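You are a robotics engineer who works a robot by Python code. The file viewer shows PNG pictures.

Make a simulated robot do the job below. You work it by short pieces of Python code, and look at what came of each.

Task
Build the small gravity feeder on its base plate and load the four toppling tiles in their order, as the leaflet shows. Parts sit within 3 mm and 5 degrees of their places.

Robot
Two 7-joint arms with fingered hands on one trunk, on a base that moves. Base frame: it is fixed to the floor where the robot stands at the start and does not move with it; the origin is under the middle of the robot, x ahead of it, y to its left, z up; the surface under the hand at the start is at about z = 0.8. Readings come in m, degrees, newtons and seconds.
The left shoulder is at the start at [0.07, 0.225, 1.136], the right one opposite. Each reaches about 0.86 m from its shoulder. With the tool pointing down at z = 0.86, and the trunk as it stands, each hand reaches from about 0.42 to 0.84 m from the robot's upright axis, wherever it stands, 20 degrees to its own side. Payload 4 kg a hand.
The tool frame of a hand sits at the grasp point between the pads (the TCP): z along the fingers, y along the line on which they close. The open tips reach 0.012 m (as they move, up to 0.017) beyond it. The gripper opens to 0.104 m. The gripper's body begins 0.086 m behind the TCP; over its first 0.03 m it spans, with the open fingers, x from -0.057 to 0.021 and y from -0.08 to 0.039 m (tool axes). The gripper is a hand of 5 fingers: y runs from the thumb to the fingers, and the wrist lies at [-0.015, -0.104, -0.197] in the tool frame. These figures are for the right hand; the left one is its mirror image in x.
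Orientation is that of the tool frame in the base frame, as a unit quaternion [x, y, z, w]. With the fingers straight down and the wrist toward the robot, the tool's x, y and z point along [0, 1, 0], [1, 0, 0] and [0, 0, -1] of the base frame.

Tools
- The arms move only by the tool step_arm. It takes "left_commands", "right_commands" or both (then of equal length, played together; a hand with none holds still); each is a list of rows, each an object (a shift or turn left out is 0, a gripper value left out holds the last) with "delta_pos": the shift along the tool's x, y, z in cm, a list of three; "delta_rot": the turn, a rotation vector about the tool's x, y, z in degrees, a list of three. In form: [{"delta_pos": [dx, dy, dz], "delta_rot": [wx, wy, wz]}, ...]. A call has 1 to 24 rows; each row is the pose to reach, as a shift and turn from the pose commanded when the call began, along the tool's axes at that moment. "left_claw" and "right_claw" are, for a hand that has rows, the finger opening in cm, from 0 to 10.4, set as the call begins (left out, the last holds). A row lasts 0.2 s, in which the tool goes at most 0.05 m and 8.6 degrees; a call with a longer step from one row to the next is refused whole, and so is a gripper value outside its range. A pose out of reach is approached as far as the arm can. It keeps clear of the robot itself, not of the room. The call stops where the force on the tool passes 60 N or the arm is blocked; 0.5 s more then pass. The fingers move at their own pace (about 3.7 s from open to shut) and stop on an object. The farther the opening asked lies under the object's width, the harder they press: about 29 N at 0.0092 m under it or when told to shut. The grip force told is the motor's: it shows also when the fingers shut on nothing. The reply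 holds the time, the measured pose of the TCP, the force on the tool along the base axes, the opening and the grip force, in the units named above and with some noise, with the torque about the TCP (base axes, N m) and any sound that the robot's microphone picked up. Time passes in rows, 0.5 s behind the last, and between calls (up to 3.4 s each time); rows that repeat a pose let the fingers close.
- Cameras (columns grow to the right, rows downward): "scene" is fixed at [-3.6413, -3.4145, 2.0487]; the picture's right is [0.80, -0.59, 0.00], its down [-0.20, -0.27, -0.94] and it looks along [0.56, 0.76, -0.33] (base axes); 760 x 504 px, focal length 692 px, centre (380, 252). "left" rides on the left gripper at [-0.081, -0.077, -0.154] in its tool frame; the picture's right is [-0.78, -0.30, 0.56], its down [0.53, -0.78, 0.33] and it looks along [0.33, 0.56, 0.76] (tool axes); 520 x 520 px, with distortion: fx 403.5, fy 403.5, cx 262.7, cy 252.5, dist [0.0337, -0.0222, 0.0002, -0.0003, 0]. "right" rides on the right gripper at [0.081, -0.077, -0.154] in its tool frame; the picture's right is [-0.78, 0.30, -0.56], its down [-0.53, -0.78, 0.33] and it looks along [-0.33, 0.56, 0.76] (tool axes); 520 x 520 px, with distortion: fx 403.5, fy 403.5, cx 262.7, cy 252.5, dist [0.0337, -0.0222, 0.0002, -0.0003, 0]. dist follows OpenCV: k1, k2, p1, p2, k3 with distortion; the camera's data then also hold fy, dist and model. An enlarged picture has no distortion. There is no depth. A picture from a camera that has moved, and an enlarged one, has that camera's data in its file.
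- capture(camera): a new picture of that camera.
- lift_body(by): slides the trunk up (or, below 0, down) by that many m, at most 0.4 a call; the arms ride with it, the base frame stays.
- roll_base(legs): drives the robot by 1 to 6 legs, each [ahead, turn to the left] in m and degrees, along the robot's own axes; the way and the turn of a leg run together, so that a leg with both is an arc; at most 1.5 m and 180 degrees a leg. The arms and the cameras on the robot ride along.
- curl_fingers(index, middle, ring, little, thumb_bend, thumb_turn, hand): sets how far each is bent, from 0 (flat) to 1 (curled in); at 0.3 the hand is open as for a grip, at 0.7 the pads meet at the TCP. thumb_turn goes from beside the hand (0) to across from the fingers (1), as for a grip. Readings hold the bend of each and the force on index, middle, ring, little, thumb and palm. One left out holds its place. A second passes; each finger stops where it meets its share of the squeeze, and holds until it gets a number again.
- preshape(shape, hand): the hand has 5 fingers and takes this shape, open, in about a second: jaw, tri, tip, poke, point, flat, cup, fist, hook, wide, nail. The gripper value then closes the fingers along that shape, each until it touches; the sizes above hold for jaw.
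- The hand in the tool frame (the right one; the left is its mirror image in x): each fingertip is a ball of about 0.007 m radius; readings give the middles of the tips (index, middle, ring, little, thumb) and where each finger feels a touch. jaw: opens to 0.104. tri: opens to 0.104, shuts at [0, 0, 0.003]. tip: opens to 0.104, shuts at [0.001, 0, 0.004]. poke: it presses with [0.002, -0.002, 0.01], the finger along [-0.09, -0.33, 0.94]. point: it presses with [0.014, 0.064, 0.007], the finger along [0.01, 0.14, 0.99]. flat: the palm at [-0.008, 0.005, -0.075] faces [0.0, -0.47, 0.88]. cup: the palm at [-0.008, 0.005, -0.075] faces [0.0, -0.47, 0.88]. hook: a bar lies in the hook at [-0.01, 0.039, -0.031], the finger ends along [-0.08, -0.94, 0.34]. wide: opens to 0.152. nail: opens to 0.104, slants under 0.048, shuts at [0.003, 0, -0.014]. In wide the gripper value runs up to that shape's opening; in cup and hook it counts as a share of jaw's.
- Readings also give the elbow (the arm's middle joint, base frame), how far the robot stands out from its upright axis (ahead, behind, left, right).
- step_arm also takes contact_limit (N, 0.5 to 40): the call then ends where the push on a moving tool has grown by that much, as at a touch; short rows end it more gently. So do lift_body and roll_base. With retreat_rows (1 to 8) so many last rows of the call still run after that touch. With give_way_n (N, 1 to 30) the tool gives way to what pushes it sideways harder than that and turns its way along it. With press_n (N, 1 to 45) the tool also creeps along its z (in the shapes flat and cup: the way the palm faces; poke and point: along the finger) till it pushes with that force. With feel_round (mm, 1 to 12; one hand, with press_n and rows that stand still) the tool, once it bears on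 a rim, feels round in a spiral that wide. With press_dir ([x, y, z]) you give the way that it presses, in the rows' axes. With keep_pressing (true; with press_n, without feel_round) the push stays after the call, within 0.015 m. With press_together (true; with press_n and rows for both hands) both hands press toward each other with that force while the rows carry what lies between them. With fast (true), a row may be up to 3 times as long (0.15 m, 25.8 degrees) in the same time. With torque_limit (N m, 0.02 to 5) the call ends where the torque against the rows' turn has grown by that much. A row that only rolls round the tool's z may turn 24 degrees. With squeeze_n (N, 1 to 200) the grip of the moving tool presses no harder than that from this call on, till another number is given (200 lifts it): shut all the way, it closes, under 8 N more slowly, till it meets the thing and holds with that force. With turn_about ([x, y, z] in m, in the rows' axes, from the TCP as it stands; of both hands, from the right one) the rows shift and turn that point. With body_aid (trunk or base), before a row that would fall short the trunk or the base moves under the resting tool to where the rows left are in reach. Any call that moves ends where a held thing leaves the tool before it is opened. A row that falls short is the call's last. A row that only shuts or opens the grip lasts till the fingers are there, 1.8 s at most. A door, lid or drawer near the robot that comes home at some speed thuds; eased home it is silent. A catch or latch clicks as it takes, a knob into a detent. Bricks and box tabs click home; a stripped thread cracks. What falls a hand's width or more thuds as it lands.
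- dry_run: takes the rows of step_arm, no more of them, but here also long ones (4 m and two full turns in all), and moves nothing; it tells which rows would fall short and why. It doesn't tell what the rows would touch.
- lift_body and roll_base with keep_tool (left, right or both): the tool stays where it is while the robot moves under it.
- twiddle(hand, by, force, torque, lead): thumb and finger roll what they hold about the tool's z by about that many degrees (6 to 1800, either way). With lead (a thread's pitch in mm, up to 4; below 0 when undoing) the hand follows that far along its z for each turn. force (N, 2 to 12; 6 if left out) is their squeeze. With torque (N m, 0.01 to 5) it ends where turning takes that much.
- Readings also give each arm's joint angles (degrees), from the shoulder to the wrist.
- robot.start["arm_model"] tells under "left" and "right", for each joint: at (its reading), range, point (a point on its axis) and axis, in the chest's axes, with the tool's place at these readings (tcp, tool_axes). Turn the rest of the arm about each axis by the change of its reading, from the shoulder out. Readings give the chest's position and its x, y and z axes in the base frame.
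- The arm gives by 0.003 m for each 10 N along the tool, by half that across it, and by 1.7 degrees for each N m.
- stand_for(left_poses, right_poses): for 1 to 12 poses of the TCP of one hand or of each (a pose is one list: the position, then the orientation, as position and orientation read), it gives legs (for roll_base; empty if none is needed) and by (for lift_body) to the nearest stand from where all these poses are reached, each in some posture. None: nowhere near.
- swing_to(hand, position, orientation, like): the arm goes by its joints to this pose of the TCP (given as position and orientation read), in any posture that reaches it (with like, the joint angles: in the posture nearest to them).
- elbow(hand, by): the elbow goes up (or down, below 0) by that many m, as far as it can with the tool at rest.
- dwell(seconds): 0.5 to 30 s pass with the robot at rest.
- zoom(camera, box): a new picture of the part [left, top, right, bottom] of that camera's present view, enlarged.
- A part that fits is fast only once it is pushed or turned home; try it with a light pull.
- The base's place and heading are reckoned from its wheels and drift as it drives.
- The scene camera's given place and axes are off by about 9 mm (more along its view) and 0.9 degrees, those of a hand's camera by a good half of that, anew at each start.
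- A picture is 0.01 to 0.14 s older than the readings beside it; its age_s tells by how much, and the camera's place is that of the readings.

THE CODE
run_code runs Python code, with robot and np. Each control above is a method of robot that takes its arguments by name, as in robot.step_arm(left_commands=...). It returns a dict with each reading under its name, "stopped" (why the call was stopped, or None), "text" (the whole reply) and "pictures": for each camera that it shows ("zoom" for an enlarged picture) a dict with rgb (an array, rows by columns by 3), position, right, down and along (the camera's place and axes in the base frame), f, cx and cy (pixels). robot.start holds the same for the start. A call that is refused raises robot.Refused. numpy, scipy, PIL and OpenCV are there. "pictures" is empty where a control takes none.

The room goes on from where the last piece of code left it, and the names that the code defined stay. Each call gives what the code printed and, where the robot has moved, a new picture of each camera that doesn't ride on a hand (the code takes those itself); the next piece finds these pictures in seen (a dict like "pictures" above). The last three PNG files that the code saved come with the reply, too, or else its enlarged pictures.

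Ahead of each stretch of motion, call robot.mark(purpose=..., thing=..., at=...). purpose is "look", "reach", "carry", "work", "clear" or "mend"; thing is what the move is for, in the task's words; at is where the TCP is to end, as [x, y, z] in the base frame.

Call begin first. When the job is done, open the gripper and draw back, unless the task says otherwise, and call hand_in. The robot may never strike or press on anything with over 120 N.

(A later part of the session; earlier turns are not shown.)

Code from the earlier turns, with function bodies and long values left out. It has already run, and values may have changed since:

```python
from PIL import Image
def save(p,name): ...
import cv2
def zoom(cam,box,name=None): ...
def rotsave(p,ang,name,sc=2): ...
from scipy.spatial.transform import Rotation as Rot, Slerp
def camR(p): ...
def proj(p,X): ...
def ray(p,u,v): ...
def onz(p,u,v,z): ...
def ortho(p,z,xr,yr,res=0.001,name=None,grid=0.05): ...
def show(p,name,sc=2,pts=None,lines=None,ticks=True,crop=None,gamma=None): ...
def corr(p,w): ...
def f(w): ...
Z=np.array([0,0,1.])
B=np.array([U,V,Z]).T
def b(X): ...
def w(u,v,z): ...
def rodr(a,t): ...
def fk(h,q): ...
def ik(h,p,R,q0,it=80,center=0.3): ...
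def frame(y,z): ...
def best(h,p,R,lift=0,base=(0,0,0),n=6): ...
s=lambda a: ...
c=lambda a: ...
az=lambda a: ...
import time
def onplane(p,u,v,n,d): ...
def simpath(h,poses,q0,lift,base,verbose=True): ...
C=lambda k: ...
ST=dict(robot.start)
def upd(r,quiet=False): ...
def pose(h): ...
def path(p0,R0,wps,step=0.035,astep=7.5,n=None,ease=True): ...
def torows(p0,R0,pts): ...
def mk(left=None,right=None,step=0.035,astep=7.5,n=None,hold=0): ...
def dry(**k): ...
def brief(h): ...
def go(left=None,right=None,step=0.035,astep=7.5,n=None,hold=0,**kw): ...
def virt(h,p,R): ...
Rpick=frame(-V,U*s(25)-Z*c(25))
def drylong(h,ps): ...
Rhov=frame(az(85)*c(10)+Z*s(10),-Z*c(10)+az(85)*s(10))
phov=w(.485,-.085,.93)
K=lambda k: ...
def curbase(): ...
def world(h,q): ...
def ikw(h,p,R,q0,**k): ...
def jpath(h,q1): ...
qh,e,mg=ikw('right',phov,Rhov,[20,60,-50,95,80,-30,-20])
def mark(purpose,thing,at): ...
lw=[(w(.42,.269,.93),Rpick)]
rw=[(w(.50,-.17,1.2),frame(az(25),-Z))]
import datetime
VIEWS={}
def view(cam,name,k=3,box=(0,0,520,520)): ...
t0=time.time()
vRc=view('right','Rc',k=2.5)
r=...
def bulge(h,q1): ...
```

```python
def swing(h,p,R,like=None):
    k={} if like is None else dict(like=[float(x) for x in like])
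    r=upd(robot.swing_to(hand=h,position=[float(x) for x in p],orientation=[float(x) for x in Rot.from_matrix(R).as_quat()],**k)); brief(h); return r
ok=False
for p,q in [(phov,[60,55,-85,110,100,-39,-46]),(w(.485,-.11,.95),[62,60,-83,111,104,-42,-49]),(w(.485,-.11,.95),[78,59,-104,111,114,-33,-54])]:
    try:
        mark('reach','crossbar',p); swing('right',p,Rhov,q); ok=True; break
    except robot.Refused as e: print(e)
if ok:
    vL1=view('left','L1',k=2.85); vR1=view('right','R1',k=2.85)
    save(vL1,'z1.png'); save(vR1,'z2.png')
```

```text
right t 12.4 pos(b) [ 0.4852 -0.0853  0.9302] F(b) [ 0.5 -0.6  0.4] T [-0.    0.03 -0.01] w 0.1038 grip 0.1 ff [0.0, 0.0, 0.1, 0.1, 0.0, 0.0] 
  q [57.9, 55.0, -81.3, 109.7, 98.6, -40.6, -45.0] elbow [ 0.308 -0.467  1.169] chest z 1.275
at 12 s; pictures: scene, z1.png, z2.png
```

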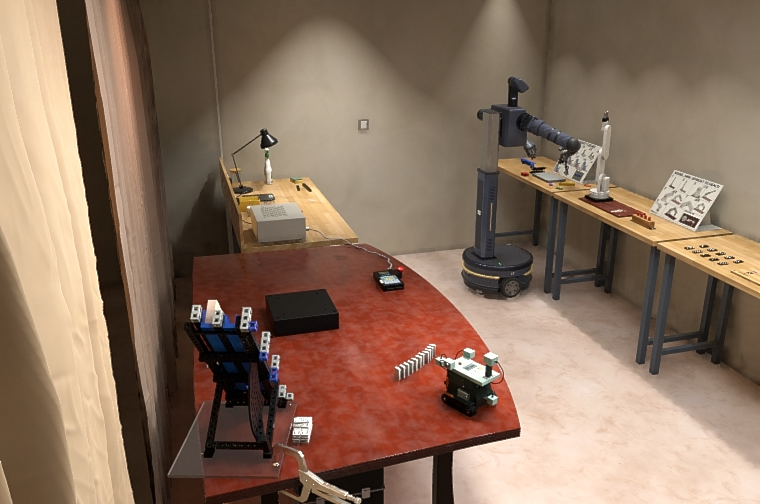

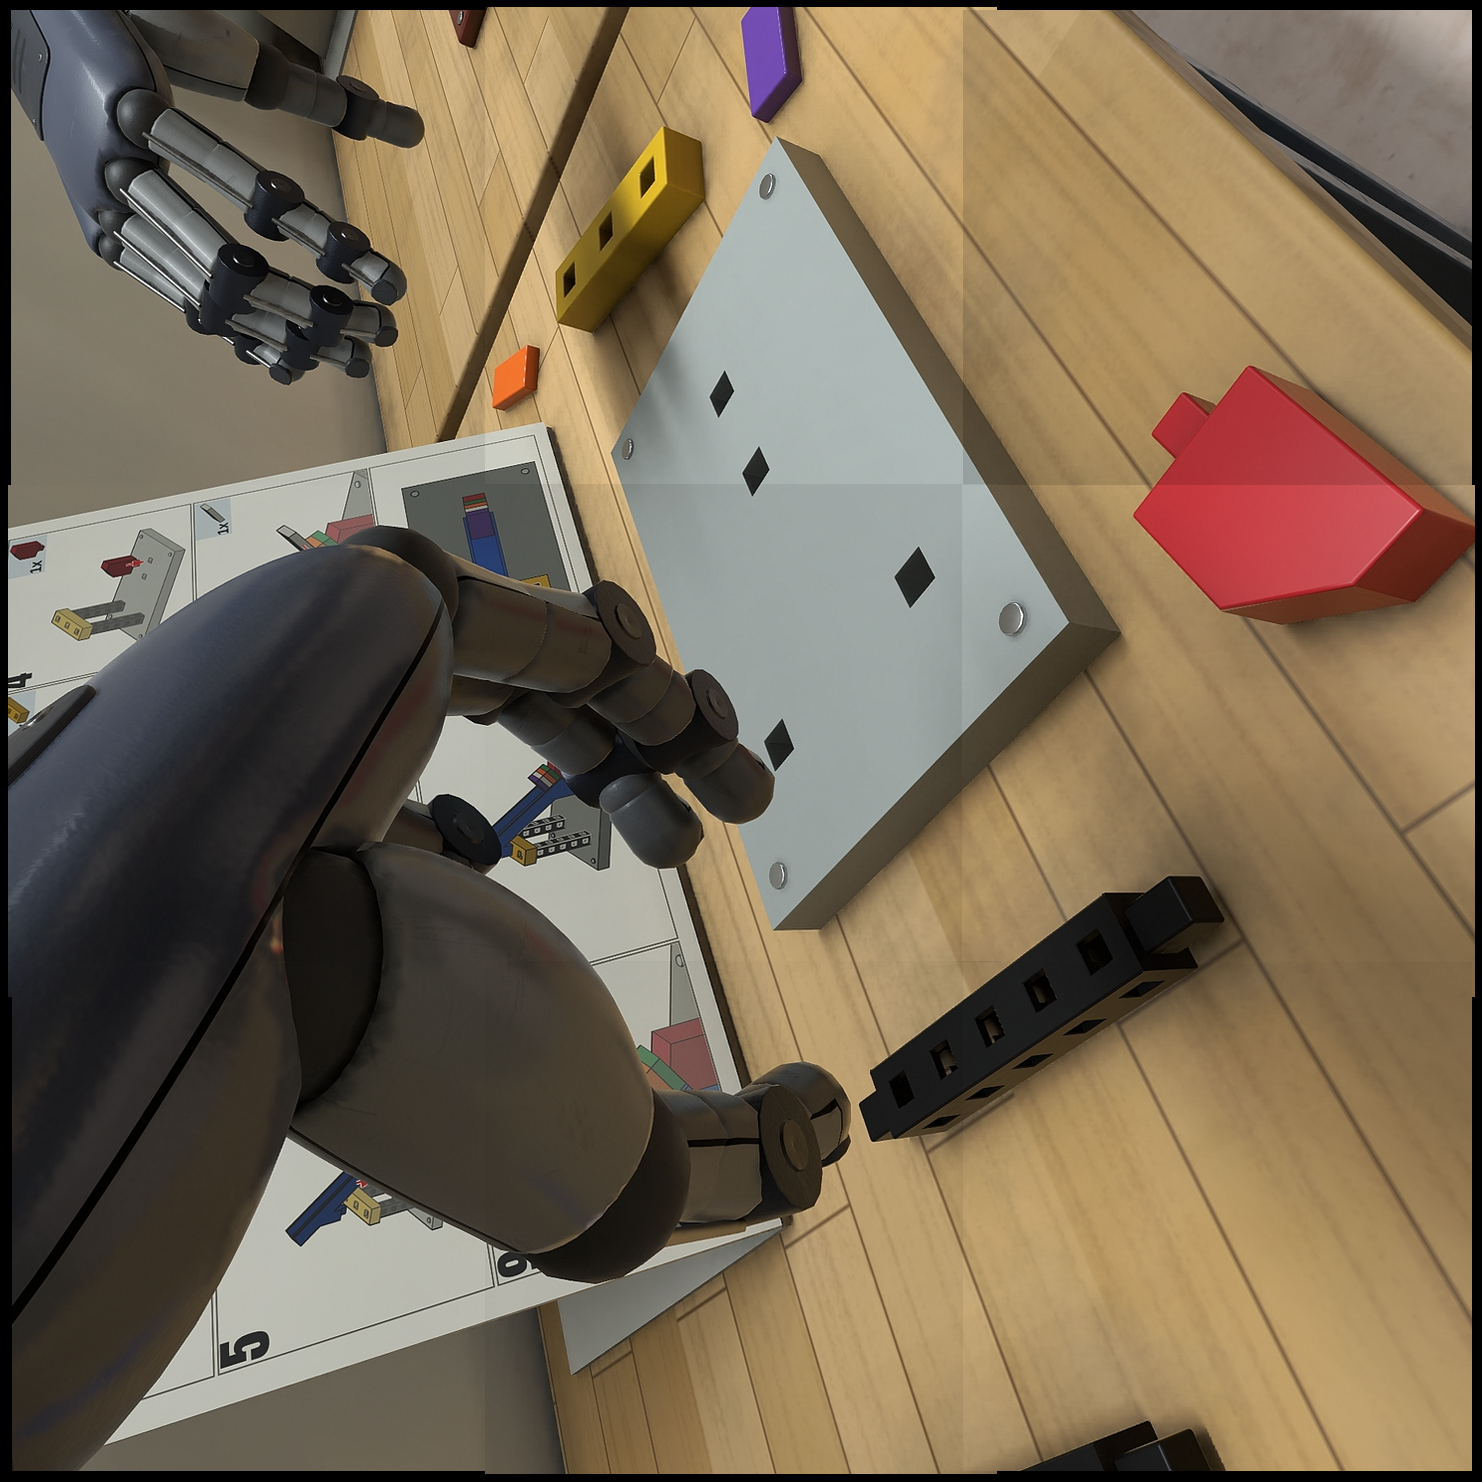

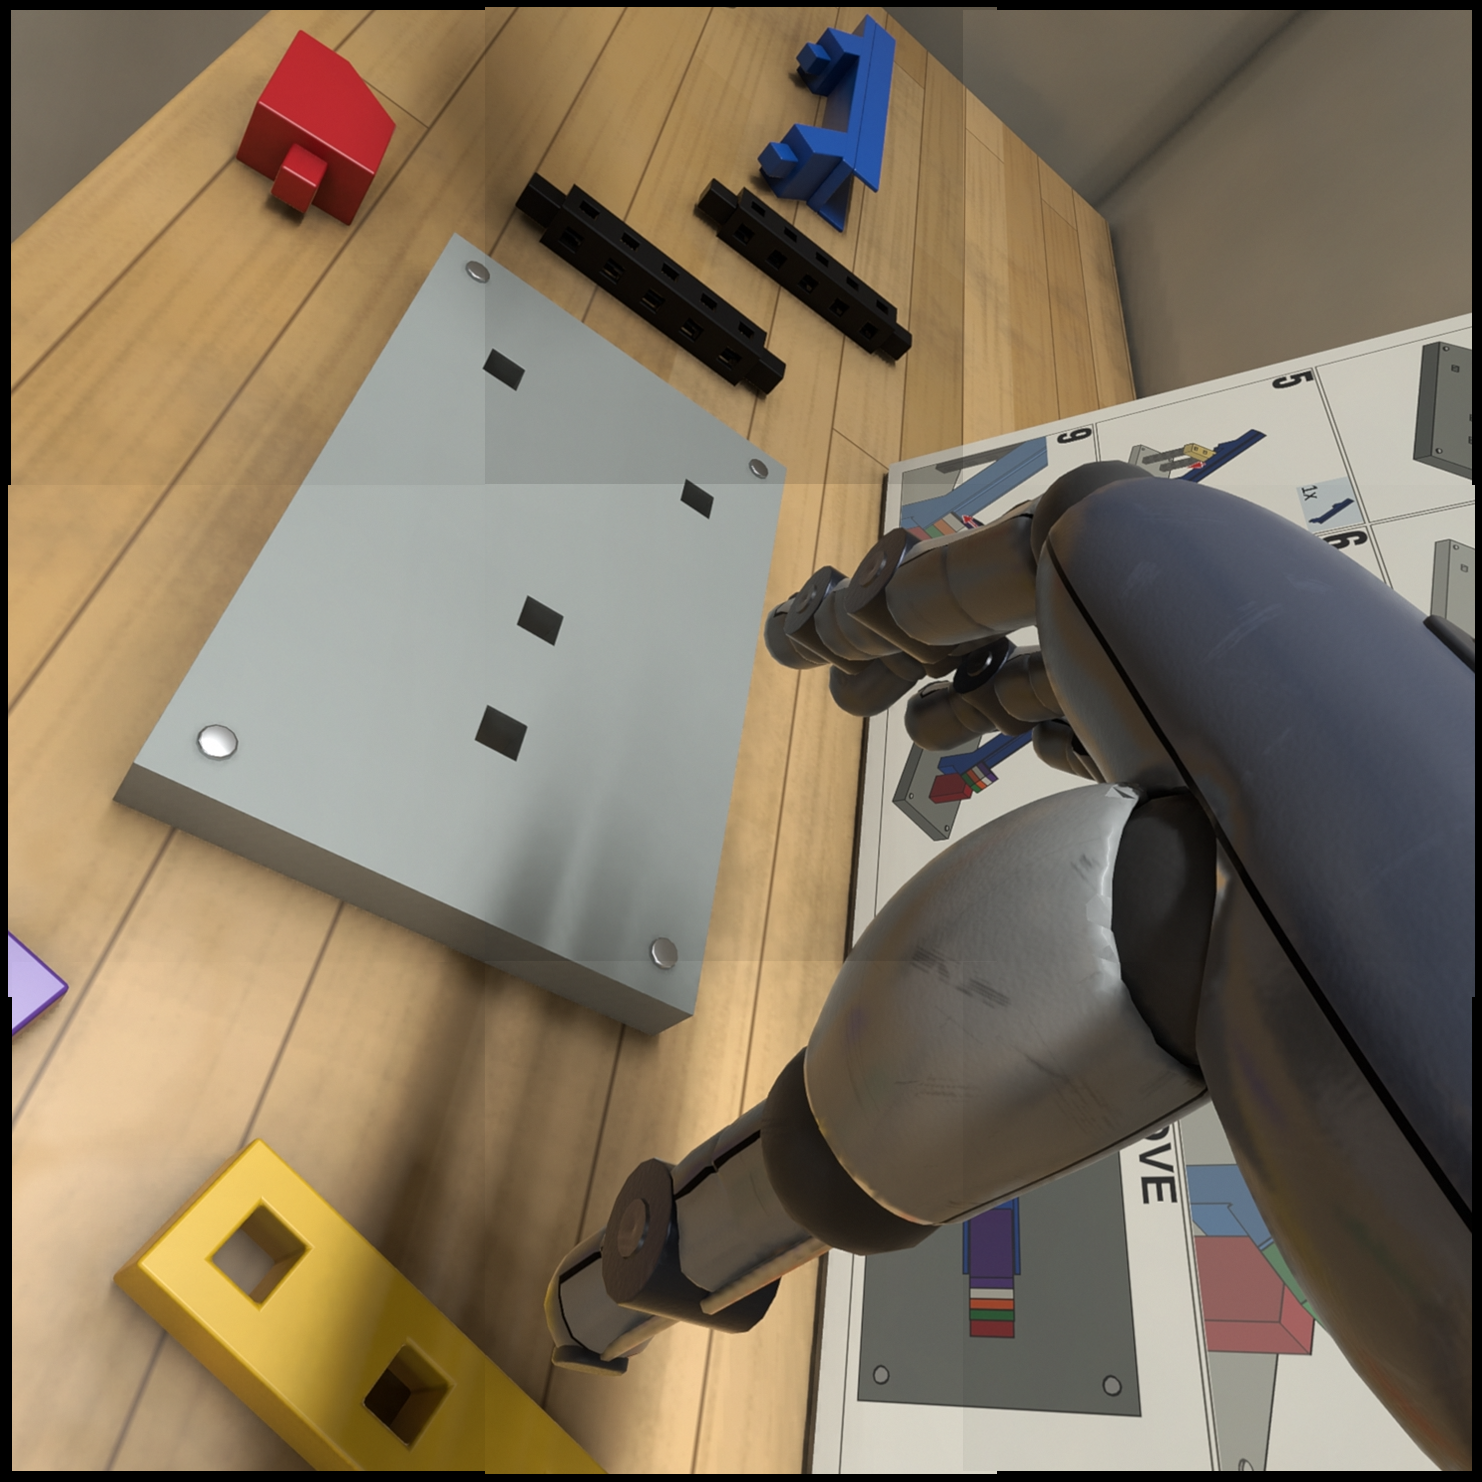

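```python
lib=r'''
import numpy as np, cv2
from scipy.spatial.transform import Rotation as Rot
from scipy.optimize import least_squares
from scipy.ndimage import map_coordinates, gaussian_filter1d
from PIL import Image, ImageDraw
# everything here in bench axes, mm and degrees
PAR={}; PRI={}; OBJ={}; OBS={}; PTS=[]; MASK={}
def par(n,v,sig): PAR[n]=float(v); PRI[n]=(float(v),sig)
def par6(n,st,sr):
    for i in range(6): par('%s.%d'%(n,i),0,(np.broadcast_to(st,3)[i] if i<3 else np.broadcast_to(sr,3)[i-3]))
def k6(n): return ['%s.%d'%(n,i) for i in range(6)]
def get6(n):
    x=np.array([PAR[k] for k in k6(n)]); return x[:3],cv2.Rodrigues(np.radians(x[3:]))[0]
def prism(poly,u0,u1,r,skip=()):
    poly=np.array(poly,float); n=len(poly); E=[]; N=[]
    for i in range(n):
        d=poly[(i+1)%n]-poly[i]; d=d/np.linalg.norm(d); N.append(np.array([0,d[1],-d[0]]))
    for i in range(n):
        a,b_=poly[i],poly[(i+1)%n]
        if i not in skip:
            E.append([u0,*a,u0,*b_,-1,0,0,*N[i],r]); E.append([u1,*a,u1,*b_,1,0,0,*N[i],r])
        if i not in skip and (i-1)%n not in skip: E.append([u0,*a,u1,*a,*N[i-1],*N[i],r])
    S=[[*N[i],N[i][1:]@poly[i]] for i in range(n)]+[[-1,0,0,-u0],[1,0,0,u1]]
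    return E,[np.array(S)]
def box(u0,u1,v0,v1,z0,z1,r,skip=()): return prism([(v0,z0),(v1,z0),(v1,z1),(v0,z1)],u0,u1,r,skip)
def rim(c,a,b_,n):
    c,a,b_=map(np.array,(c,a,b_)); P=[c-a-b_,c+a-b_,c+a+b_,c-a+b_]
    return [[*P[i],*P[(i+1)%4],*n,*n,0] for i in range(4)],[]
def join(*L): return np.array([e for x in L for e in x[0]],float),[s for x in L for s in x[1]]
def shape(kind):
    p=PAR; r=p['bev']; g=p['peg']/2; gl=p['pegl']
    if kind=='plate':
        h=p['hole']/2
        return join(box(-p['pw']/2,p['pw']/2,-p['pl']/2,p['pl']/2,-p['pt'],0,0),*[rim((u,v,0),(h,0,0),(0,h,0),(0,0,1)) for u,v in[(-p['hs'],p['hv']),(p['hs'],p['hv']),(0,p['rv']),(0,p['sv'])]])
    if kind=='post':
        a=p['postw']/2; L=p['postl']/2; h=p['posth']/2; R=[]
        for k in range(-2,3):
            z=k*p['postp']
            for sg in(1,-1): R+=[rim((sg*a,0,z),(0,h,0),(0,0,h),(sg,0,0)),rim((0,sg*a,z),(h,0,0),(0,0,h),(0,sg,0))]
        return join(box(-a,a,-a,a,-L,L,p['bevp']),box(-g,g,-g,g,L,L+p['pegl2'],r,(0,)),box(-g,g,-g,g,-L-gl,-L,r,(2,)),*R)
    if kind=='xbar':
        h=p['xhole']/2; t=p['xt']/2
        return join(box(-p['xl']/2,p['xl']/2,-p['xw']/2,p['xw']/2,-t,t,r),*[rim((u,0,t),(h,0,0),(0,h,0),(0,0,1)) for u in(-p['hs'],0,p['hs'])])
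    if kind=='stop':
        return join(prism([(-p['s0'],0),(p['s1'],0),(p['s1'],p['sh1']),(p['s2'],p['sh2']),(-p['s0'],p['sh2'])],-p['sw']/2,p['sw']/2,r),box(-g,g,-g,g,-gl,0,r,(2,)))
    if kind=='tile': return join(box(-p['tw']/2,p['tw']/2,-p['tl']/2,p['tl']/2,-p['tt']/2,p['tt']/2,r))
    if kind=='ramp':
        a=np.radians(p['ra']); t=np.array([np.cos(a),np.sin(a)]); n=np.array([-t[1],t[0]]); o=np.array([p['rov'],p['roz']]); W=p['rw']/2; L=p['rl']; f=p['rf']/2; dv=p['hv']-p['rv']; dz=p['rdz']
        Q=lambda n0,n1:[o+n*n0,o+n*n0+t*L,o+n*n1+t*L,o+n*n1]
        ob=o-n*p['rt']; und=lambda v:ob[1]+(v-ob[0])*np.tan(a)
        foot=lambda v,z:prism([(v-f,z),(v+f,z),(v+f,und(v+f)),(v-f,und(v-f))],-W,W,r,(2,))
        return join(prism(Q(-p['rt'],0),-W,W,r),prism(Q(0,p['rh']),-W,-W+p['rr'],r,(0,)),prism(Q(0,p['rh']),W-p['rr'],W,r,(0,)),foot(0,0),foot(dv,dz),box(-g,g,-g,g,-gl,0,r,(2,)),box(-g,g,dv-g,dv+g,dz-gl,dz,r,(2,)))
def addobj(n,kind,t,R,st=30,sr=15,lying=None):
    OBJ[n]=dict(kind=kind,t=np.array(t,float),R=np.array(R,float),lying=lying); par6(n,st,[.03,.03,sr] if lying else sr)
    for k in [k for k in OBS if k[1]==n]: del OBS[k]
    PTS[:]=[x for x in PTS if x[1]!=n]
def opose(n):
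    o=OBJ[n]; dt,dR=get6(n); t=o['t']+dt
    if o['lying']: t[2]=PAR['tz']+o['lying']()
    return t,dR@o['R']
def cpose(v):
    t=1000*(v['position']@B); R=B.T@v['Rc']; dt,dR=get6(v['cam']); et,eR=get6(v['name'])
    return t+R@dt+et,eR@R@dR
def regview(v,st=0.4,sr=0.08):
    v['Rc']=camR(v); par6(v['name'],st,sr); VIEWS[v['name']]=v
    for k in [k for k in OBS if k[0]==v['name']]: del OBS[k]
def pj(v,X,cp=None):
    t,R=cp or cpose(v); c=(np.atleast_2d(X)-t)@R; return np.stack([v['f']*c[:,0]/c[:,2]+v['cx'],v['f']*c[:,1]/c[:,2]+v['cy']],1)
def vray(v,u,w_):
    t,R=cpose(v); d=R@np.array([(u-v['cx'])/v['f'],(w_-v['cy'])/v['f'],1]); return t,d/np.linalg.norm(d)
def vz(v,u,w_,z,ax=2):
    t,d=vray(v,u,w_); return t+d*(z-t[ax])/d[ax]
def wedges(n,ct,sh=None):
    E=(sh or shape(OBJ[n]['kind']))[0]; t,R=opose(n)
    A=E[:,0:3]@R.T+t; Bb=E[:,3:6]@R.T+t; n1=E[:,6:9]@R.T; n2=E[:,9:12]@R.T; r=E[:,12:13]
    vd=ct-(A+Bb)/2; vd/=np.linalg.norm(vd,axis=1)[:,None]
    f1=(n1*vd).sum(1); f2=(n2*vd).sum(1); sil=(f1>0)!=(f2>0); s=n1+n2
    m=np.cross(Bb-A,vd); m/=np.linalg.norm(m,axis=1)[:,None]; m*=np.sign((m*s).sum(1)+1e-9)[:,None]
    m=np.where(sil[:,None],m,s/np.linalg.norm(s,axis=1)[:,None])
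    off=r*(m-s/(1+(n1*n2).sum(1))[:,None])
    return A+off,Bb+off,f1,f2,sil|(E[:,12]==0)
def solids(names):
    out=[]
    for n in names:
        t,R=opose(n)
        for S in shape(OBJ[n]['kind'])[1]:
            N=S[:,:3]@R.T; out.append((N,S[:,3]+N@t))
    return out
def occl(X,ct,sol,eps=0.75):
    D=ct-X; hid=np.zeros(len(X),bool)
    for N,d in sol:
        num=(d-eps)-X@N.T; den=D@N.T; tt=num/np.where(np.abs(den)<1e-9,1e-9,den)
        t0=np.where(den<0,tt,-1e9).max(1); t1=np.where(den>=0,tt,1e9).min(1)
        hid|=(np.maximum(t0,0)<np.minimum(t1,1))
    return hid
def samples(v,n,others=(),sp=9):
    cp=cpose(v); A,Bb,f1,f2,sil=wedges(n,cp[0]); sol=solids([n,*[o for o in others if o!=n]]); out=[]; H,W=v['rgb'].shape[:2]
    for i in range(len(A)):
        if max(f1[i],f2[i])<0.08: continue
        if min((A[i]-cp[0])@cp[1][:,2],(Bb[i]-cp[0])@cp[1][:,2])<20: continue
        a,b_=pj(v,np.array([A[i],Bb[i]]),cp); L=np.linalg.norm(b_-a)
        if L<10: continue
        k=int(min(40,max(1,(L-8)//sp))); ts=np.linspace(6/L,1-6/L,k) if k>1 else np.array([.5])
        X=A[i]+ts[:,None]*(Bb[i]-A[i]); q=pj(v,X,cp); ok=~occl(X,cp[0],sol)&(q[:,0]>18)&(q[:,1]>18)&(q[:,0]<W-18)&(q[:,1]<H-18)
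        for j in np.where(ok)[0]:
            if any(cv2.pointPolygonTest(np.array(m,np.float32),(float(q[j,0]),float(q[j,1])),False)>=0 for m in MASK.get(v['name'],[])): continue
            if v['rgb'][int(q[j,1]),int(q[j,0])].sum()==0 and v['rgb'][int(q[j,1])-8:int(q[j,1])+8,int(q[j,0])-8:int(q[j,0])+8].sum()==0: continue
            out.append((i,q[j],(b_-a)/L,sil[i]))
    return out
def measure(v,n,others=(),rng=5,thr=2.5):
    if 'g' not in v: v['g']=(255*(v['rgb']/255.)**0.8).astype(np.float32)
    I=[];Q=[];Wt=[]; ss=np.arange(-rng-3,rng+3.01,0.25); al=np.arange(-3,3.1,1.)
    for i,q,d,sil in samples(v,n,others):
        nn=np.array([-d[1],d[0]]); P=(q+ss[:,None,None]*nn+al[None,:,None]*d-0.5).astype(np.float32)
        pr=cv2.remap(v['g'],P[...,0],P[...,1],cv2.INTER_LINEAR).mean(1)
        g=np.linalg.norm(gaussian_filter1d(pr,3,axis=0,order=1),axis=1)*4/1.73
        sc=g*np.exp(-0.5*(ss/rng)**2); loc=np.r_[False,(g[1:-1]>g[:-2])&(g[1:-1]>=g[2:]),False]&(np.abs(ss)<=rng)
        if not loc.any(): continue
        j=np.argmax(sc*loc)
        if g[j]<thr: continue
        s_=ss[j]+0.25*0.5*(g[j-1]-g[j+1])/(g[j-1]-2*g[j]+g[j+1])
        I.append(i);Q.append(q+nn*s_);Wt.append((1 if sil else 0.45)*min(1,0.4+g[j]/20))
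    OBS[(v['name'],n)]=(np.array(I,int),np.array(Q).reshape(-1,2),np.array(Wt))
def resid(keys,pts,split=False):
    out=[];sh={};cps={}
    for vn,n in keys:
        v=VIEWS[vn]; I,Q,Wt=OBS[(vn,n)]; kd=OBJ[n]['kind']
        if kd not in sh: sh[kd]=shape(kd)
        if vn not in cps: cps[vn]=cpose(v)
        cp=cps[vn]; A,Bb=wedges(n,cp[0],sh[kd])[:2]; a=pj(v,A[I],cp); d=pj(v,Bb[I],cp)-a; d/=np.linalg.norm(d,axis=1)[:,None]
        out.append(((Q-a)[:,0]*d[:,1]-(Q-a)[:,1]*d[:,0])*Wt)
    for vn,n,X,uv in pts:
        t,R=opose(n); out.append(pj(VIEWS[vn],t+R@np.array(X() if callable(X) else X))[0]-uv)
    return out if split else np.concatenate(out)
def solve(free,keys=(),pts=(),c=0.7,verbose=True,extra=None):
    free=list(dict.fromkeys(free)); x0=np.array([PAR[k] for k in free]); mu=np.array([PRI[k][0] for k in free]); sg=np.array([PRI[k][1] for k in free])
    keys=[k for k in keys if len(OBS[k][0])]
    def f(x):
        for k,y in zip(free,x): PAR[k]=y
        r=resid(keys,pts); r=np.sign(r)*c*np.sqrt(np.log1p((r/c)**2))
        return np.r_[r/1.2,(x-mu)/sg,extra() if extra else []]
    def jac(x):
        f0=f(x); return np.array([(f(x+1e-4*e)-f0)/1e-4 for e in np.eye(len(x))]).T
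    s=least_squares(f,x0,jac=jac,x_scale='jac',max_nfev=25,ftol=1e-5); f(s.x)
    sd=dict(zip(free,np.sqrt(np.diag(np.linalg.inv(s.jac.T@s.jac)))))
    if verbose:
        rr=resid(keys,pts,True); print(' '.join('%s/%s n%d %.2f'%(k[0],k[1],len(r),np.median(np.abs(r))) for k,r in zip(keys,rr)),np.round(rr[len(keys):],1).tolist() if pts else '')
    return sd
def fit(free,keys,scene=None,rngs=(8,4,3),**k):
    for i,rg in enumerate(rngs):
        for vn,n in keys: measure(VIEWS[vn],n,scene or [x[1] for x in keys if x[0]==vn],rg)
        sd=solve(free,keys,c=max(0.7,rg/4),verbose=i==len(rngs)-1,**k)
    return sd
def overlay(v,names,name=None,sc=None,crop=None,gamma=0.7,pad=40,size=760,dots=True):
    S=[x for n in names for x in samples(v,n,names,sp=6)]
    if crop is None or isinstance(crop,list) and isinstance(crop[0],str):
        q=np.array([x[1] for n in (crop or names) for x in samples(v,n,[],sp=6)]); m=(q.min(0)+q.max(0))/2; h=(q.max(0)-q.min(0)).max()/2+pad; crop=[int(m[0]-h),int(m[1]-h),int(m[0]-h)+int(2*h),int(m[1]-h)+int(2*h)]
    sc=sc or size/(crop[2]-crop[0])
    im=Image.fromarray((255*(v['rgb']/255.)**gamma).astype(np.uint8)).crop(crop); im=im.resize((round(im.width*sc),round(im.height*sc)),Image.BICUBIC); d=ImageDraw.Draw(im)
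    if dots:
        for i,q,dd,sil in S:
            u,w_=(q-crop[:2])*sc-0.5; d.rectangle([u-.5,w_-.5,u+.6,w_+.6],fill=(0,255,0))
    d.text((2,2),'%s crop %s sc %.3f'%(v['name'],list(crop),sc),fill=(255,255,0))
    if name: im.save(name)
    return np.array(im)
def side(ims,name='z1.png'):
    H=max(i.shape[0] for i in ims); Image.fromarray(np.hstack([np.pad(i,((0,H-i.shape[0]),(0,0),(0,0))) for i in ims])).save(name)
'''
open('lib.py','w').write(lib); exec(lib)
for n,v,sg in [('tz',800,15),('bev',.6,.3),('bevp',.3,.3),('peg',12,1),('pegl',14,2),('pegl2',14,2),('hole',13,1),('pw',150,5),('pl',235,8),('pt',20,3),('hs',40,1),('hv',72,5),('rv',-20,5),('sv',-63,5),('postw',20,1),('postl',100,3),('posth',8,1),('postp',20,1),('xhole',13,1),('xt',20,2),('xl',112,6),('xw',28,3),('s0',20,3),('s1',20,3),('sh1',33,5),('sh2',50,5),('s2',-3,5),('sw',26,3),('tw',24,1),('tl',48,2),('tt',8,1),('ra',50,4),('rov',-15,4),('roz',28,4),('rw',34,2),('rl',230,15),('rf',10,1),('rdz',120,3),('rt',8,1),('rh',17,2),('rr',3,1)]: par(n,v,sg)
par6('left',3.5,.35);par6('right',3.5,.35)
for v in (vL1,vR1,vRc): regview(v)
addobj('plate','plate',(471,71,820),np.eye(3),lying=lambda:PAR['pt'])
pc=lambda a,b_,z=0:(lambda:(a*PAR['pw']/2,b_*PAR['pl']/2,-z*PAR['pt']))
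hN=lambda:(-PAR['hs'],PAR['hv'],0);hF=lambda:(PAR['hs'],PAR['hv'],0);hR=lambda:(0,PAR['rv'],0);hS=lambda:(0,PAR['sv'],0)
pts=[('L1','plate',pc(-1,-1),(778,137)),('L1','plate',pc(-1,1),(1070,622)),('L1','plate',pc(1,1),(774,929)),('L1','plate',pc(1,-1),(611,453)),('L1','plate',pc(-1,1,1),(1121,633)),('L1','plate',hN,(915,576)),('L1','plate',hF,(779,745)),('L1','plate',hR,(756,471)),('L1','plate',hS,(722,394)),
('R1','plate',pc(-1,-1),(133,763)),('R1','plate',pc(-1,1),(455,233)),('R1','plate',pc(1,1),(787,467)),('R1','plate',pc(1,-1),(692,1015)),('R1','plate',pc(1,-1,1),(654,1037)),('R1','plate',hN,(504,369)),('R1','plate',hF,(697,499)),('R1','plate',hR,(540,621)),('R1','plate',hS,(501,733))]
PD=['tz','pw','pl','pt','hs','hv','rv','sv']
solve(k6('left')+k6('right')+k6('plate')+PD,pts=pts,c=30)
sd=fit(k6('left')+k6('right')+k6('plate')+PD+['hole'],[('L1','plate'),('R1','plate')],rngs=(4,3))
def pp(ks,sd=None): print(', '.join('%s %.2f'%(k,PAR[k])+('(%.2f)'%sd[k] if sd and k in sd else '') for k in ks))
pp(sd,sd)
for u,v_ in [(1251,366),(1134,515),(1221,609),(1353,584),(1420,510)]: print(vz(vL1,u,v_,PAR['tz']+25))
for u,v_ in [(260,102),(373,173),(396,125),(347,60),(300,30)]: print(vz(vR1,u,v_,PAR['tz']+25))
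for u,v_ in [(1095,950),(901,1088)]: print(vz(vL1,u,v_,PAR['tz']+20))
for u,v_ in [(589,209),(746,330),(757,208),(882,305),(258,1254),(407,1394)]: print(vz(vR1,u,v_,PAR['tz']+20))
save(dict(rgb=np.zeros((8,8,3),np.uint8)),'z1.png')
```

```text
[[-1.3, 0.2], [-0.0, 0.4], [-0.7, 0.5], [0.3, -0.4], [0.1, -0.7], [0.7, 0.3], [0.2, -0.5], [0.3, -0.2], [0.4, 0.1], [-0.1, -0.2], [0.0, -0.4], [-0.5, 0.5], [0.5, 0.7], [-0.6, -0.9], [-0.2, 0.3], [0.6, -0.0], [0.2, -0.0], [0.0, 0.1]]
L1/plate n273 0.05 R1/plate n244 0.05 
left.0 0.61(2.66), left.1 -2.54(2.91), left.2 -2.57(2.89), left.3 0.02(0.19), left.4 -0.24(0.06), left.5 -0.23(0.14), right.0 2.13(2.62), right.1 1.93(3.01), right.2 2.33(2.82), right.3 -0.44(0.16), right.4 0.08(0.13), right.5 0.24(0.16), plate.0 1.50(2.71), plate.1 4.28(2.53), plate.2 -0.00(30.00), plate.3 0.00(0.03), plate.4 -0.00(0.03), plate.5 -0.37(0.23), tz 800.75(3.15), pw 148.69(1.19), pl 237.85(1.87), pt 19.58(0.19), hs 39.67(0.34), hv 69.41(0.56), rv -21.77(0.25), sv -65.38(0.54), hole 12.52(0.15)
[329.5725 187.0964 825.7475]
[367.9605 190.983  825.7475]
[364.381  223.7745 825.7475]
[341.2435 239.1827 825.7475]
[324.4591 236.9101 825.7475]
[331.2696 183.1417 825.7475]
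[368.5207 187.1638 825.7475]
[365.4888 219.8393 825.7475]
[341.4148 235.3784 825.7475]
[325.1253 232.8316 825.7475]
[436.7075 263.1277 820.7475]
[516.1588 261.0728 820.7475]
[437.07   262.7464 820.7475]
[516.3666 260.8271 820.7475]
[507.7904 359.5764 820.7475]
[587.5242 363.1863 820.7475]
[ 459.6027 -127.0775  820.7475]
[ 496.0796 -143.0662  820.7475]
at 12 s; pictures: z1.png
```

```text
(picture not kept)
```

```python
par('pw',150,.05);par('pl',240,.05)
CAM=k6('left')+k6('right')
sd=fit(CAM+k6('plate')+PD+['hole'],[('L1','plate'),('R1','plate')],rngs=(4,3)) if solve(CAM+k6('plate')+PD+['hole'],[('L1','plate'),('R1','plate')],c=10) else 0
Rz=lambda a:Rot.from_euler('z',a,degrees=True).as_matrix()
eu,ev,ez=np.eye(3)
cols=lambda a,b_,c_:np.array([a,b_,c_],float).T
Rly=cols(-ev,ez,-eu)   # post as it lies: its top (e_z) toward the robot
tz=PAR['tz']
a,b_=vz(vR1,589,209,tz+20),vz(vR1,746,330,tz+20); addobj('post2','post',(a+b_)/2,Rz(np.degrees(np.arctan2(*(b_-a)[[1,0]])))@Rly,lying=lambda:PAR['postw']/2)
a,b_=vz(vR1,757,208,tz+20),vz(vR1,882,305,tz+20); addobj('post1','post',(a+b_)/2,Rz(np.degrees(np.arctan2(*(b_-a)[[1,0]])))@Rly,lying=lambda:PAR['postw']/2)
a,b_=vz(vR1,258,1254,tz+20),vz(vR1,407,1394,tz+20); addobj('xbar','xbar',b_,Rz(np.degrees(np.arctan2(*(b_-a)[[1,0]]))),lying=lambda:PAR['xt']/2)
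addobj('stop','stop',(349,187,813),Rz(6)@cols(ez,eu,ev),lying=lambda:PAR['sw']/2)
P=PAR
sv_=[lambda:(P['sw']/2,-P['s0'],0),lambda:(P['sw']/2,P['s1'],0),lambda:(P['sw']/2,P['s1'],P['sh1']),lambda:(P['sw']/2,P['s2'],P['sh2']),lambda:(P['sw']/2,-P['s0'],P['sh2'])]
pts=[('L1','stop',f_,q) for f_,q in zip(sv_,[(1251,366),(1134,515),(1221,609),(1353,584),(1420,510)])]+[('R1','stop',f_,q) for f_,q in zip(sv_,[(260,102),(373,173),(396,125),(347,60),(300,30)])]+[('L1','stop',(6,-6,-14),(1184,392)),('L1','stop',(6,6,-14),(1152,433))]
SD=['s0','s1','sh1','sh2','s2','sw']; solve(k6('stop')+SD,pts=pts,c=30)
xc=lambda a,b_,z=1:(lambda:(a*P['xl']/2,b_*P['xw']/2,z*P['xt']/2))
pts=[('R1','xbar',xc(-1,1),(259,1138)),('R1','xbar',xc(-1,-1),(138,1264)),('R1','xbar',lambda:(-40,0,P['xt']/2),(258,1254)),('R1','xbar',lambda:(0,0,P['xt']/2),(407,1394)),('L1','xbar',xc(-1,-1),(665,127)),('L1','xbar',xc(-1,1),(666,184)),('L1','xbar',xc(1,1),(558,321))]
XD=['xl','xw','xt','xhole']; solve(k6('xbar')+XD,pts=pts,c=30)
POD=['postw','postl','posth','postp','peg','pegl','pegl2','bev','bevp']
KEYS=[('L1','plate'),('R1','plate'),('L1','post2'),('R1','post2'),('R1','post1'),('L1','stop'),('R1','stop'),('L1','xbar'),('R1','xbar')]
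sd=fit(k6('post1')+k6('post2')+k6('stop')+k6('xbar')+SD+XD+POD,KEYS[2:],rngs=(6,4,3))
pp(SD+XD+POD,sd)
side([overlay(vL1,['post2']),overlay(vL1,['stop'])],'z1.png');side([overlay(vR1,['post2','post1']),overlay(vRc,['xbar','plate'])],'z2.png')
def tips(h,st=None):
    st=st or ST; R=Rot.from_quat(st[h+'_orientation']).as_matrix(); return 1000*b(np.array(st[h+'_position'])+np.array(st[h+'_fingertips'])@R.T)
def tipov(v,h,crop,size=760,r=7.3):
    im=Image.fromarray((255*(v['rgb']/255.)**.7).astype(np.uint8)).crop(crop); sc=size/im.width; im=im.resize((size,round(im.height*sc)),Image.BICUBIC); d=ImageDraw.Draw(im)
    ct=cpose(v)[0]
    for X in tips(h,v['st']):
        e=X-ct; a=np.cross(e,ez); a/=np.linalg.norm(a); b2=np.cross(e,a); b2/=np.linalg.norm(b2)
        for t in range(0,360,10):
            u,w_=(pj(v,X+r*(a*c(t)+b2*s(t)))[0]-crop[:2])*sc; d.rectangle([u-1,w_-1,u,w_],fill=(0,255,0))
    return np.array(im)
side([tipov(vL1,'left',(520,700,1000,1180),500),tipov(vL1,'right',(160,80,480,400),500),tipov(vR1,'right',(350,580,1150,1380),500)],'z3.png')
```

```text
L1/plate n273 0.05 R1/plate n244 0.06 
L1/plate n273 0.05 R1/plate n244 0.06 
 [[-2.4, -0.4], [-0.6, -1.0], [-0.0, -0.1], [-0.1, -1.7], [1.0, 0.5], [-2.0, -0.5], [0.7, 1.1], [-0.3, -0.5], [1.4, 1.4], [1.1, -0.2], [2.3, -0.4], [1.0, 3.0]]
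 [[0.2, 1.0], [-0.2, -0.3], [1.3, -0.4], [-1.3, -0.1], [-1.5, -0.8], [1.2, -0.3], [0.0, 0.9]]
L1/post2 n206 0.35 R1/post2 n135 0.64 R1/post1 n118 0.39 L1/stop n159 0.21 R1/stop n73 0.21 L1/xbar n90 0.21 R1/xbar n144 0.13 
s0 19.91(0.13), s1 19.94(0.14), sh1 34.34(0.22), sh2 52.45(0.21), s2 -1.80(0.26), sw 23.52(0.11), xl 111.08(0.26), xw 29.89(0.12), xt 19.54(0.10), xhole 12.98(0.07), postw 19.73(0.08), postl 100.12(0.26), posth 7.67(0.13), postp 20.02(0.06), peg 11.72(0.13), pegl 14.89(0.16), pegl2 14.62(0.20), bev 0.44(0.19), bevp 0.20(0.18)
at 12 s; pictures: z1.png, z2.png, z3.png
```

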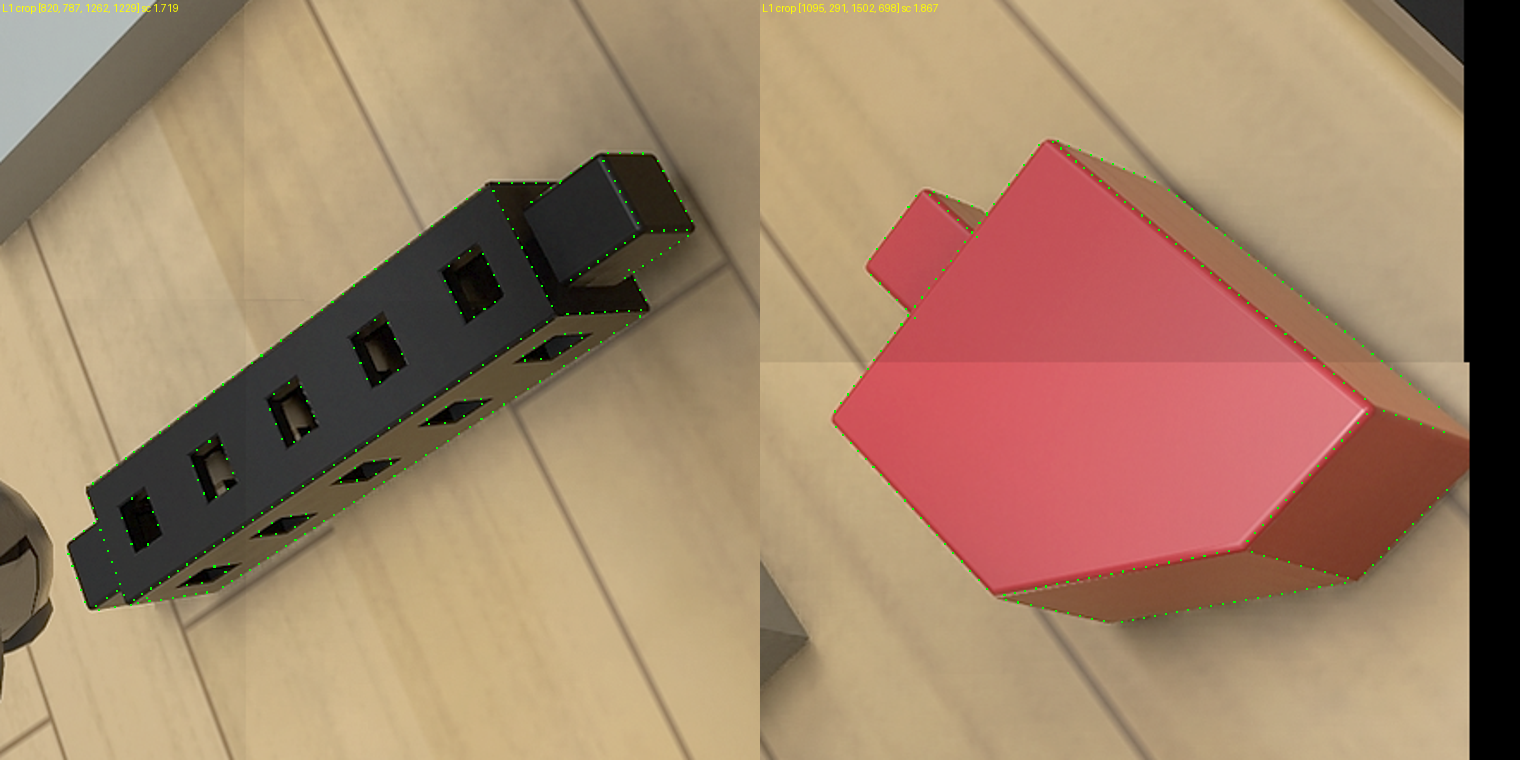

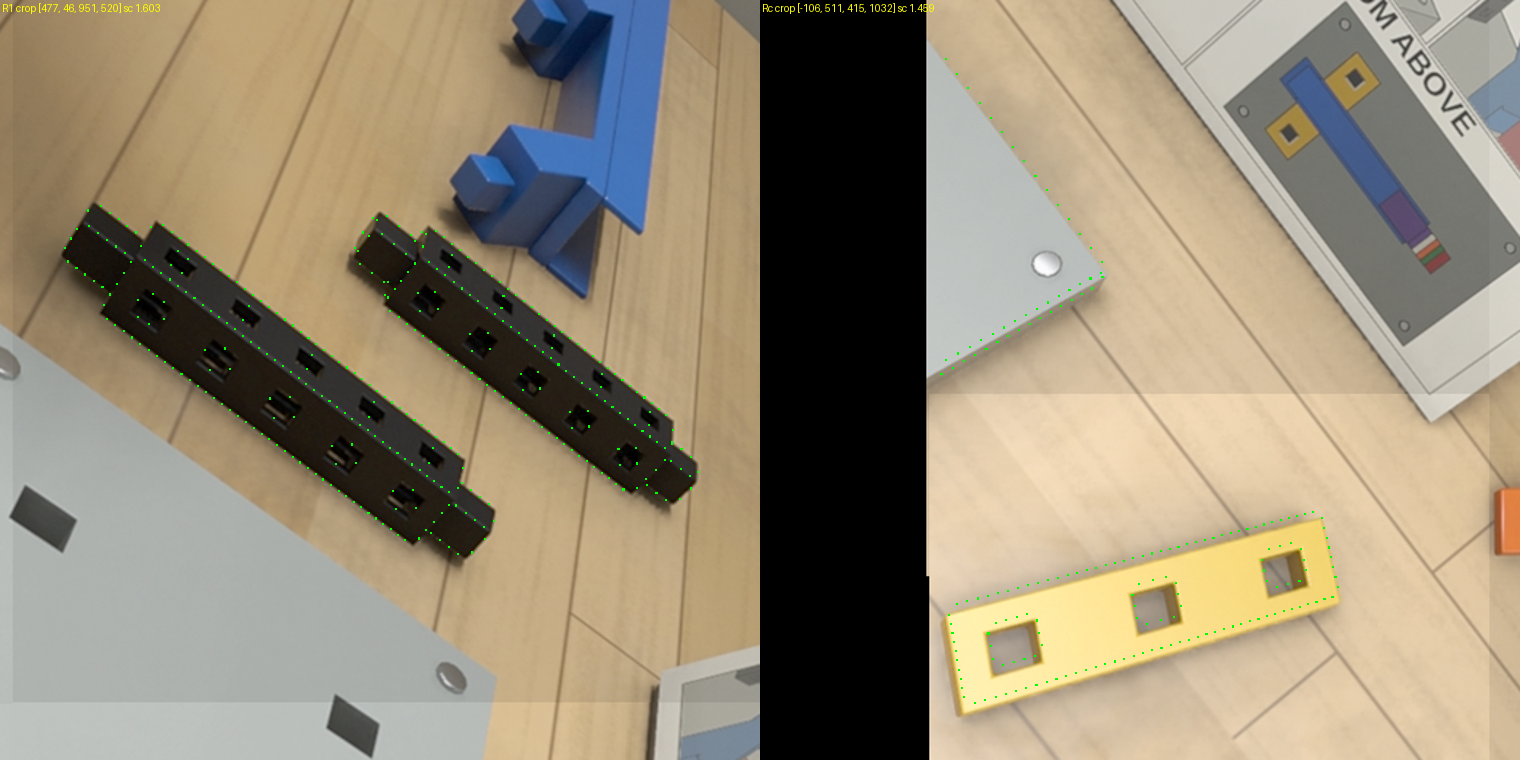

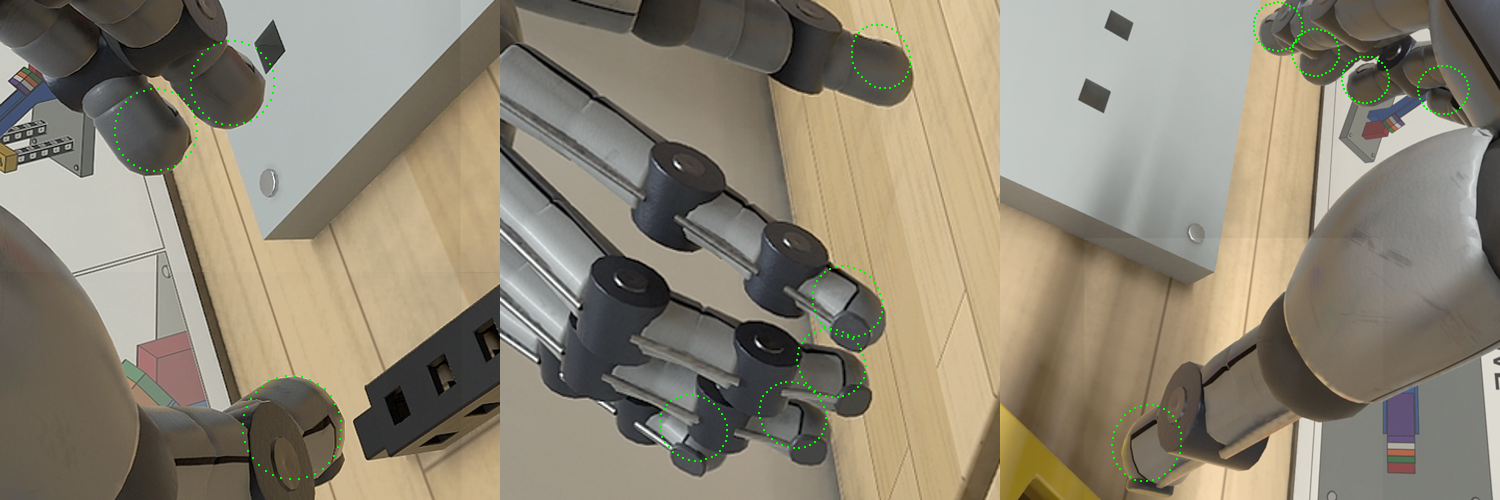

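```python
def circ(v,c0,r0,a0,a1,rng=7):
    g=v['rgb'].astype(np.float32); c0=np.array(c0,float)
    for it in range(3):
        Q=[]
        for a in np.arange(a0,a1,4):
            d=np.array([c(a),s(a)]); ss=np.arange(r0-rng,r0+rng,.25); Pp=(c0+ss[:,None]*d-.5).astype(np.float32)
            pr=cv2.remap(g,Pp[:,:1],Pp[:,1:],cv2.INTER_LINEAR)[:,0]; gg=np.linalg.norm(gaussian_filter1d(pr,3,axis=0,order=1),axis=1); Q.append(c0+ss[np.argmax(gg)]*d)
        Q=np.array(Q); so=least_squares(lambda x:np.r_[np.linalg.norm(Q-x[:2],axis=1)-x[2]],[*c0,r0],loss='cauchy',f_scale=.7); c0=so.x[:2]; r0=so.x[2]; rng=4
    return c0,r0,np.median(np.abs(so.fun))
TIPOBS=[]
for v,h,i,c0,r0,a0,a1 in [(vL1,'left',0,(735,784.5),39,-20,135),(vL1,'left',1,(663,828.6),39,-20,140),(vL1,'left',4,(803,1110),47,-135,10),(vL1,'right',4,(404,128),20,-70,110),(vL1,'right',0,(386,282),19,-60,40),(vR1,'right',0,(799,636),33,80,220),(vR1,'right',1,(863,684),33,60,200),(vR1,'right',2,(936,718),32,70,230),(vR1,'right',4,(600,1295),54,150,245)]:
    cc,rr,e=circ(v,c0,r0,a0,a1); X=tips(h,v['st'])[i]; t,R=cpose(v); print(v['name'],h,i,cc,round(rr,1),round(e,2),'r mm',round(rr*((X-t)@R[:,2])/v['f'],2),'pred',pj(v,X)[0]); TIPOBS.append((v['name'],X,cc))
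def tipres():
    out=[]
    for vn,X,cc in TIPOBS:
        v=VIEWS[vn]; t,R=cpose(v); out.append((pj(v,X,(t,R))[0]-cc)*((X-t)@R[:,2])/v['f']/0.6)
    return np.concatenate(out)
pts=[('Rc','xbar',lambda u=u:(u,0,P['xt']/2),(np.array(q)-[760,0])/1.459+[-106,511]) for u,q in[(-40,(1014,648)),(0,(1156,609)),(40,(1284,573))]]+[('Rc','plate',pc(1,-1),(np.array([1107,277])-[760,0])/1.459+[-106,511])]
par('xl',112,3);par('xw',30,1);par('sw',24,.5);par('pegl',15,.5);par('pegl2',15,.5)
OB=['plate','post1','post2','stop','xbar']; ALL=CAM+sum([k6(n) for n in OB+['L1','R1','Rc']],[])+PD+['hole']+SD+XD+POD
solve(ALL,KEYS,pts,c=10,extra=tipres)
KEYS+=[('Rc','xbar'),('Rc','plate')]
sd=fit(ALL,KEYS,rngs=(4,3),extra=tipres); pp(CAM+PD+['hole']+SD+XD+POD+k6('L1')+k6('R1')+k6('Rc'),sd); print(tipres()*.6)
for n in OB: t,R=opose(n); print(n,t,Rot.from_matrix(R@(OBJ[n]['R'] if 0 else np.eye(3))).as_matrix().T.round(4).tolist())
```

```text
L1 left 0 [736.6261 786.0181] 37.7 0.24 r mm 6.84 pred [743.5961 780.1605]
L1 left 1 [664.4485 830.735 ] 38.0 0.37 r mm 7.05 pred [670.1698 824.9558]
L1 left 4 [ 798.0447 1115.3081] 52.9 0.27 r mm 8.19 pred [ 800.8579 1110.3312]
L1 right 4 [405.0877 128.469 ] 19.9 0.47 r mm 8.1 pred [404.2144 116.6866]
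L1 right 0 [384.4054 284.2489] 22.5 0.23 r mm 7.74 pred [382.837  273.5396]
R1 right 0 [800.4133 633.1392] 36.3 0.24 r mm 6.84 pred [795.2088 623.3776]
R1 right 1 [864.3321 681.9688] 34.9 0.22 r mm 6.79 pred [855.8507 664.7559]
R1 right 2 [937.7308 717.7097] 33.3 0.29 r mm 6.55 pred [935.535  708.3095]
R1 right 4 [ 614.3828 1307.0301] 69.2 0.34 r mm 9.23 pred [ 586.0214 1288.2181]
L1/plate n273 0.08 R1/plate n244 0.09 L1/post2 n206 0.33 R1/post2 n135 0.41 R1/post1 n118 0.39 L1/stop n159 0.27 R1/stop n73 0.15 L1/xbar n90 0.21 R1/xbar n144 0.16 [[0.3, 0.6], [0.2, 0.2], [-0.0, 0.3], [-0.3, -0.3]]
L1/plate n273 0.09 R1/plate n244 0.08 L1/post2 n209 0.37 R1/post2 n135 0.45 R1/post1 n118 0.39 L1/stop n158 0.23 R1/stop n73 0.14 L1/xbar n90 0.23 R1/xbar n144 0.19 Rc/xbar n92 0.29 Rc/plate n44 0.19 
left.0 2.38(0.52), left.1 -1.67(0.68), left.2 -6.59(0.59), left.3 0.20(0.11), left.4 -0.28(0.09), left.5 -0.13(0.10), right.0 -0.09(0.52), right.1 1.12(0.51), right.2 -1.16(0.48), right.3 -0.57(0.09), right.4 0.15(0.08), right.5 0.30(0.09), tz 800.01(0.28), pw 150.00(0.05), pl 240.00(0.05), pt 19.76(0.08), hs 40.07(0.08), hv 70.09(0.14), rv -21.96(0.18), sv -65.97(0.15), hole 12.63(0.12), s0 19.88(0.13), s1 19.89(0.14), sh1 34.26(0.22), sh2 52.34(0.21), s2 -1.79(0.25), sw 23.59(0.16), xl 111.19(0.27), xw 29.82(0.12), xt 19.70(0.17), xhole 13.00(0.07), postw 19.73(0.10), postl 100.07(0.27), posth 7.67(0.13), postp 20.00(0.07), peg 11.70(0.14), pegl 14.94(0.15), pegl2 14.61(0.19), bev 0.46(0.19), bevp 0.28(0.21), L1.0 -0.08(0.40), L1.1 0.04(0.40), L1.2 0.03(0.40), L1.3 -0.02(0.08), L1.4 -0.01(0.08), L1.5 0.00(0.08), R1.0 -0.07(0.38), R1.1 0.11(0.37), R1.2 0.20(0.37), R1.3 0.07(0.06), R1.4 0.03(0.06), R1.5 -0.05(0.06), Rc.0 -0.11(0.38), Rc.1 -0.14(0.38), Rc.2 -0.17(0.37), Rc.3 -0.06(0.06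), Rc.4 0.06(0.06), Rc.5 0.02(0.07)
[ 0.726   0.1405  0.6947  0.0742 -0.1768 -0.3198 -0.0607 -0.6282 -0.2071 -0.3602  0.9074  0.8727  0.1237 -0.7628  1.2099  0.6249 -1.2052 -0.9365]
plate [470.3837  75.598  819.7754] [[1.0, -0.0096, 0.0], [0.0096, 1.0, 0.0], [-0.0, -0.0, 1.0]]
post1 [548.0792 364.4821 809.8791] [[0.0176, -0.9998, 0.0], [0.0, 0.0, 1.0], [-0.9998, -0.0176, 0.0]]
post2 [475.4672 264.3377 809.8791] [[-0.0258, -0.9997, 0.0], [0.0, 0.0, 1.0], [-0.9997, 0.0258, 0.0]]
stop [346.8729 188.9189 811.8085] [[-0.0001, -0.0, 1.0], [0.9939, 0.1102, 0.0001], [-0.1102, 0.9939, 0.0]]
xbar [ 493.8343 -144.5965  809.8626] [[0.9128, -0.4084, 0.0001], [0.4084, 0.9128, 0.0], [-0.0001, 0.0, 1.0]]
at 12 s; pictures: none, as the robot has not moved
```

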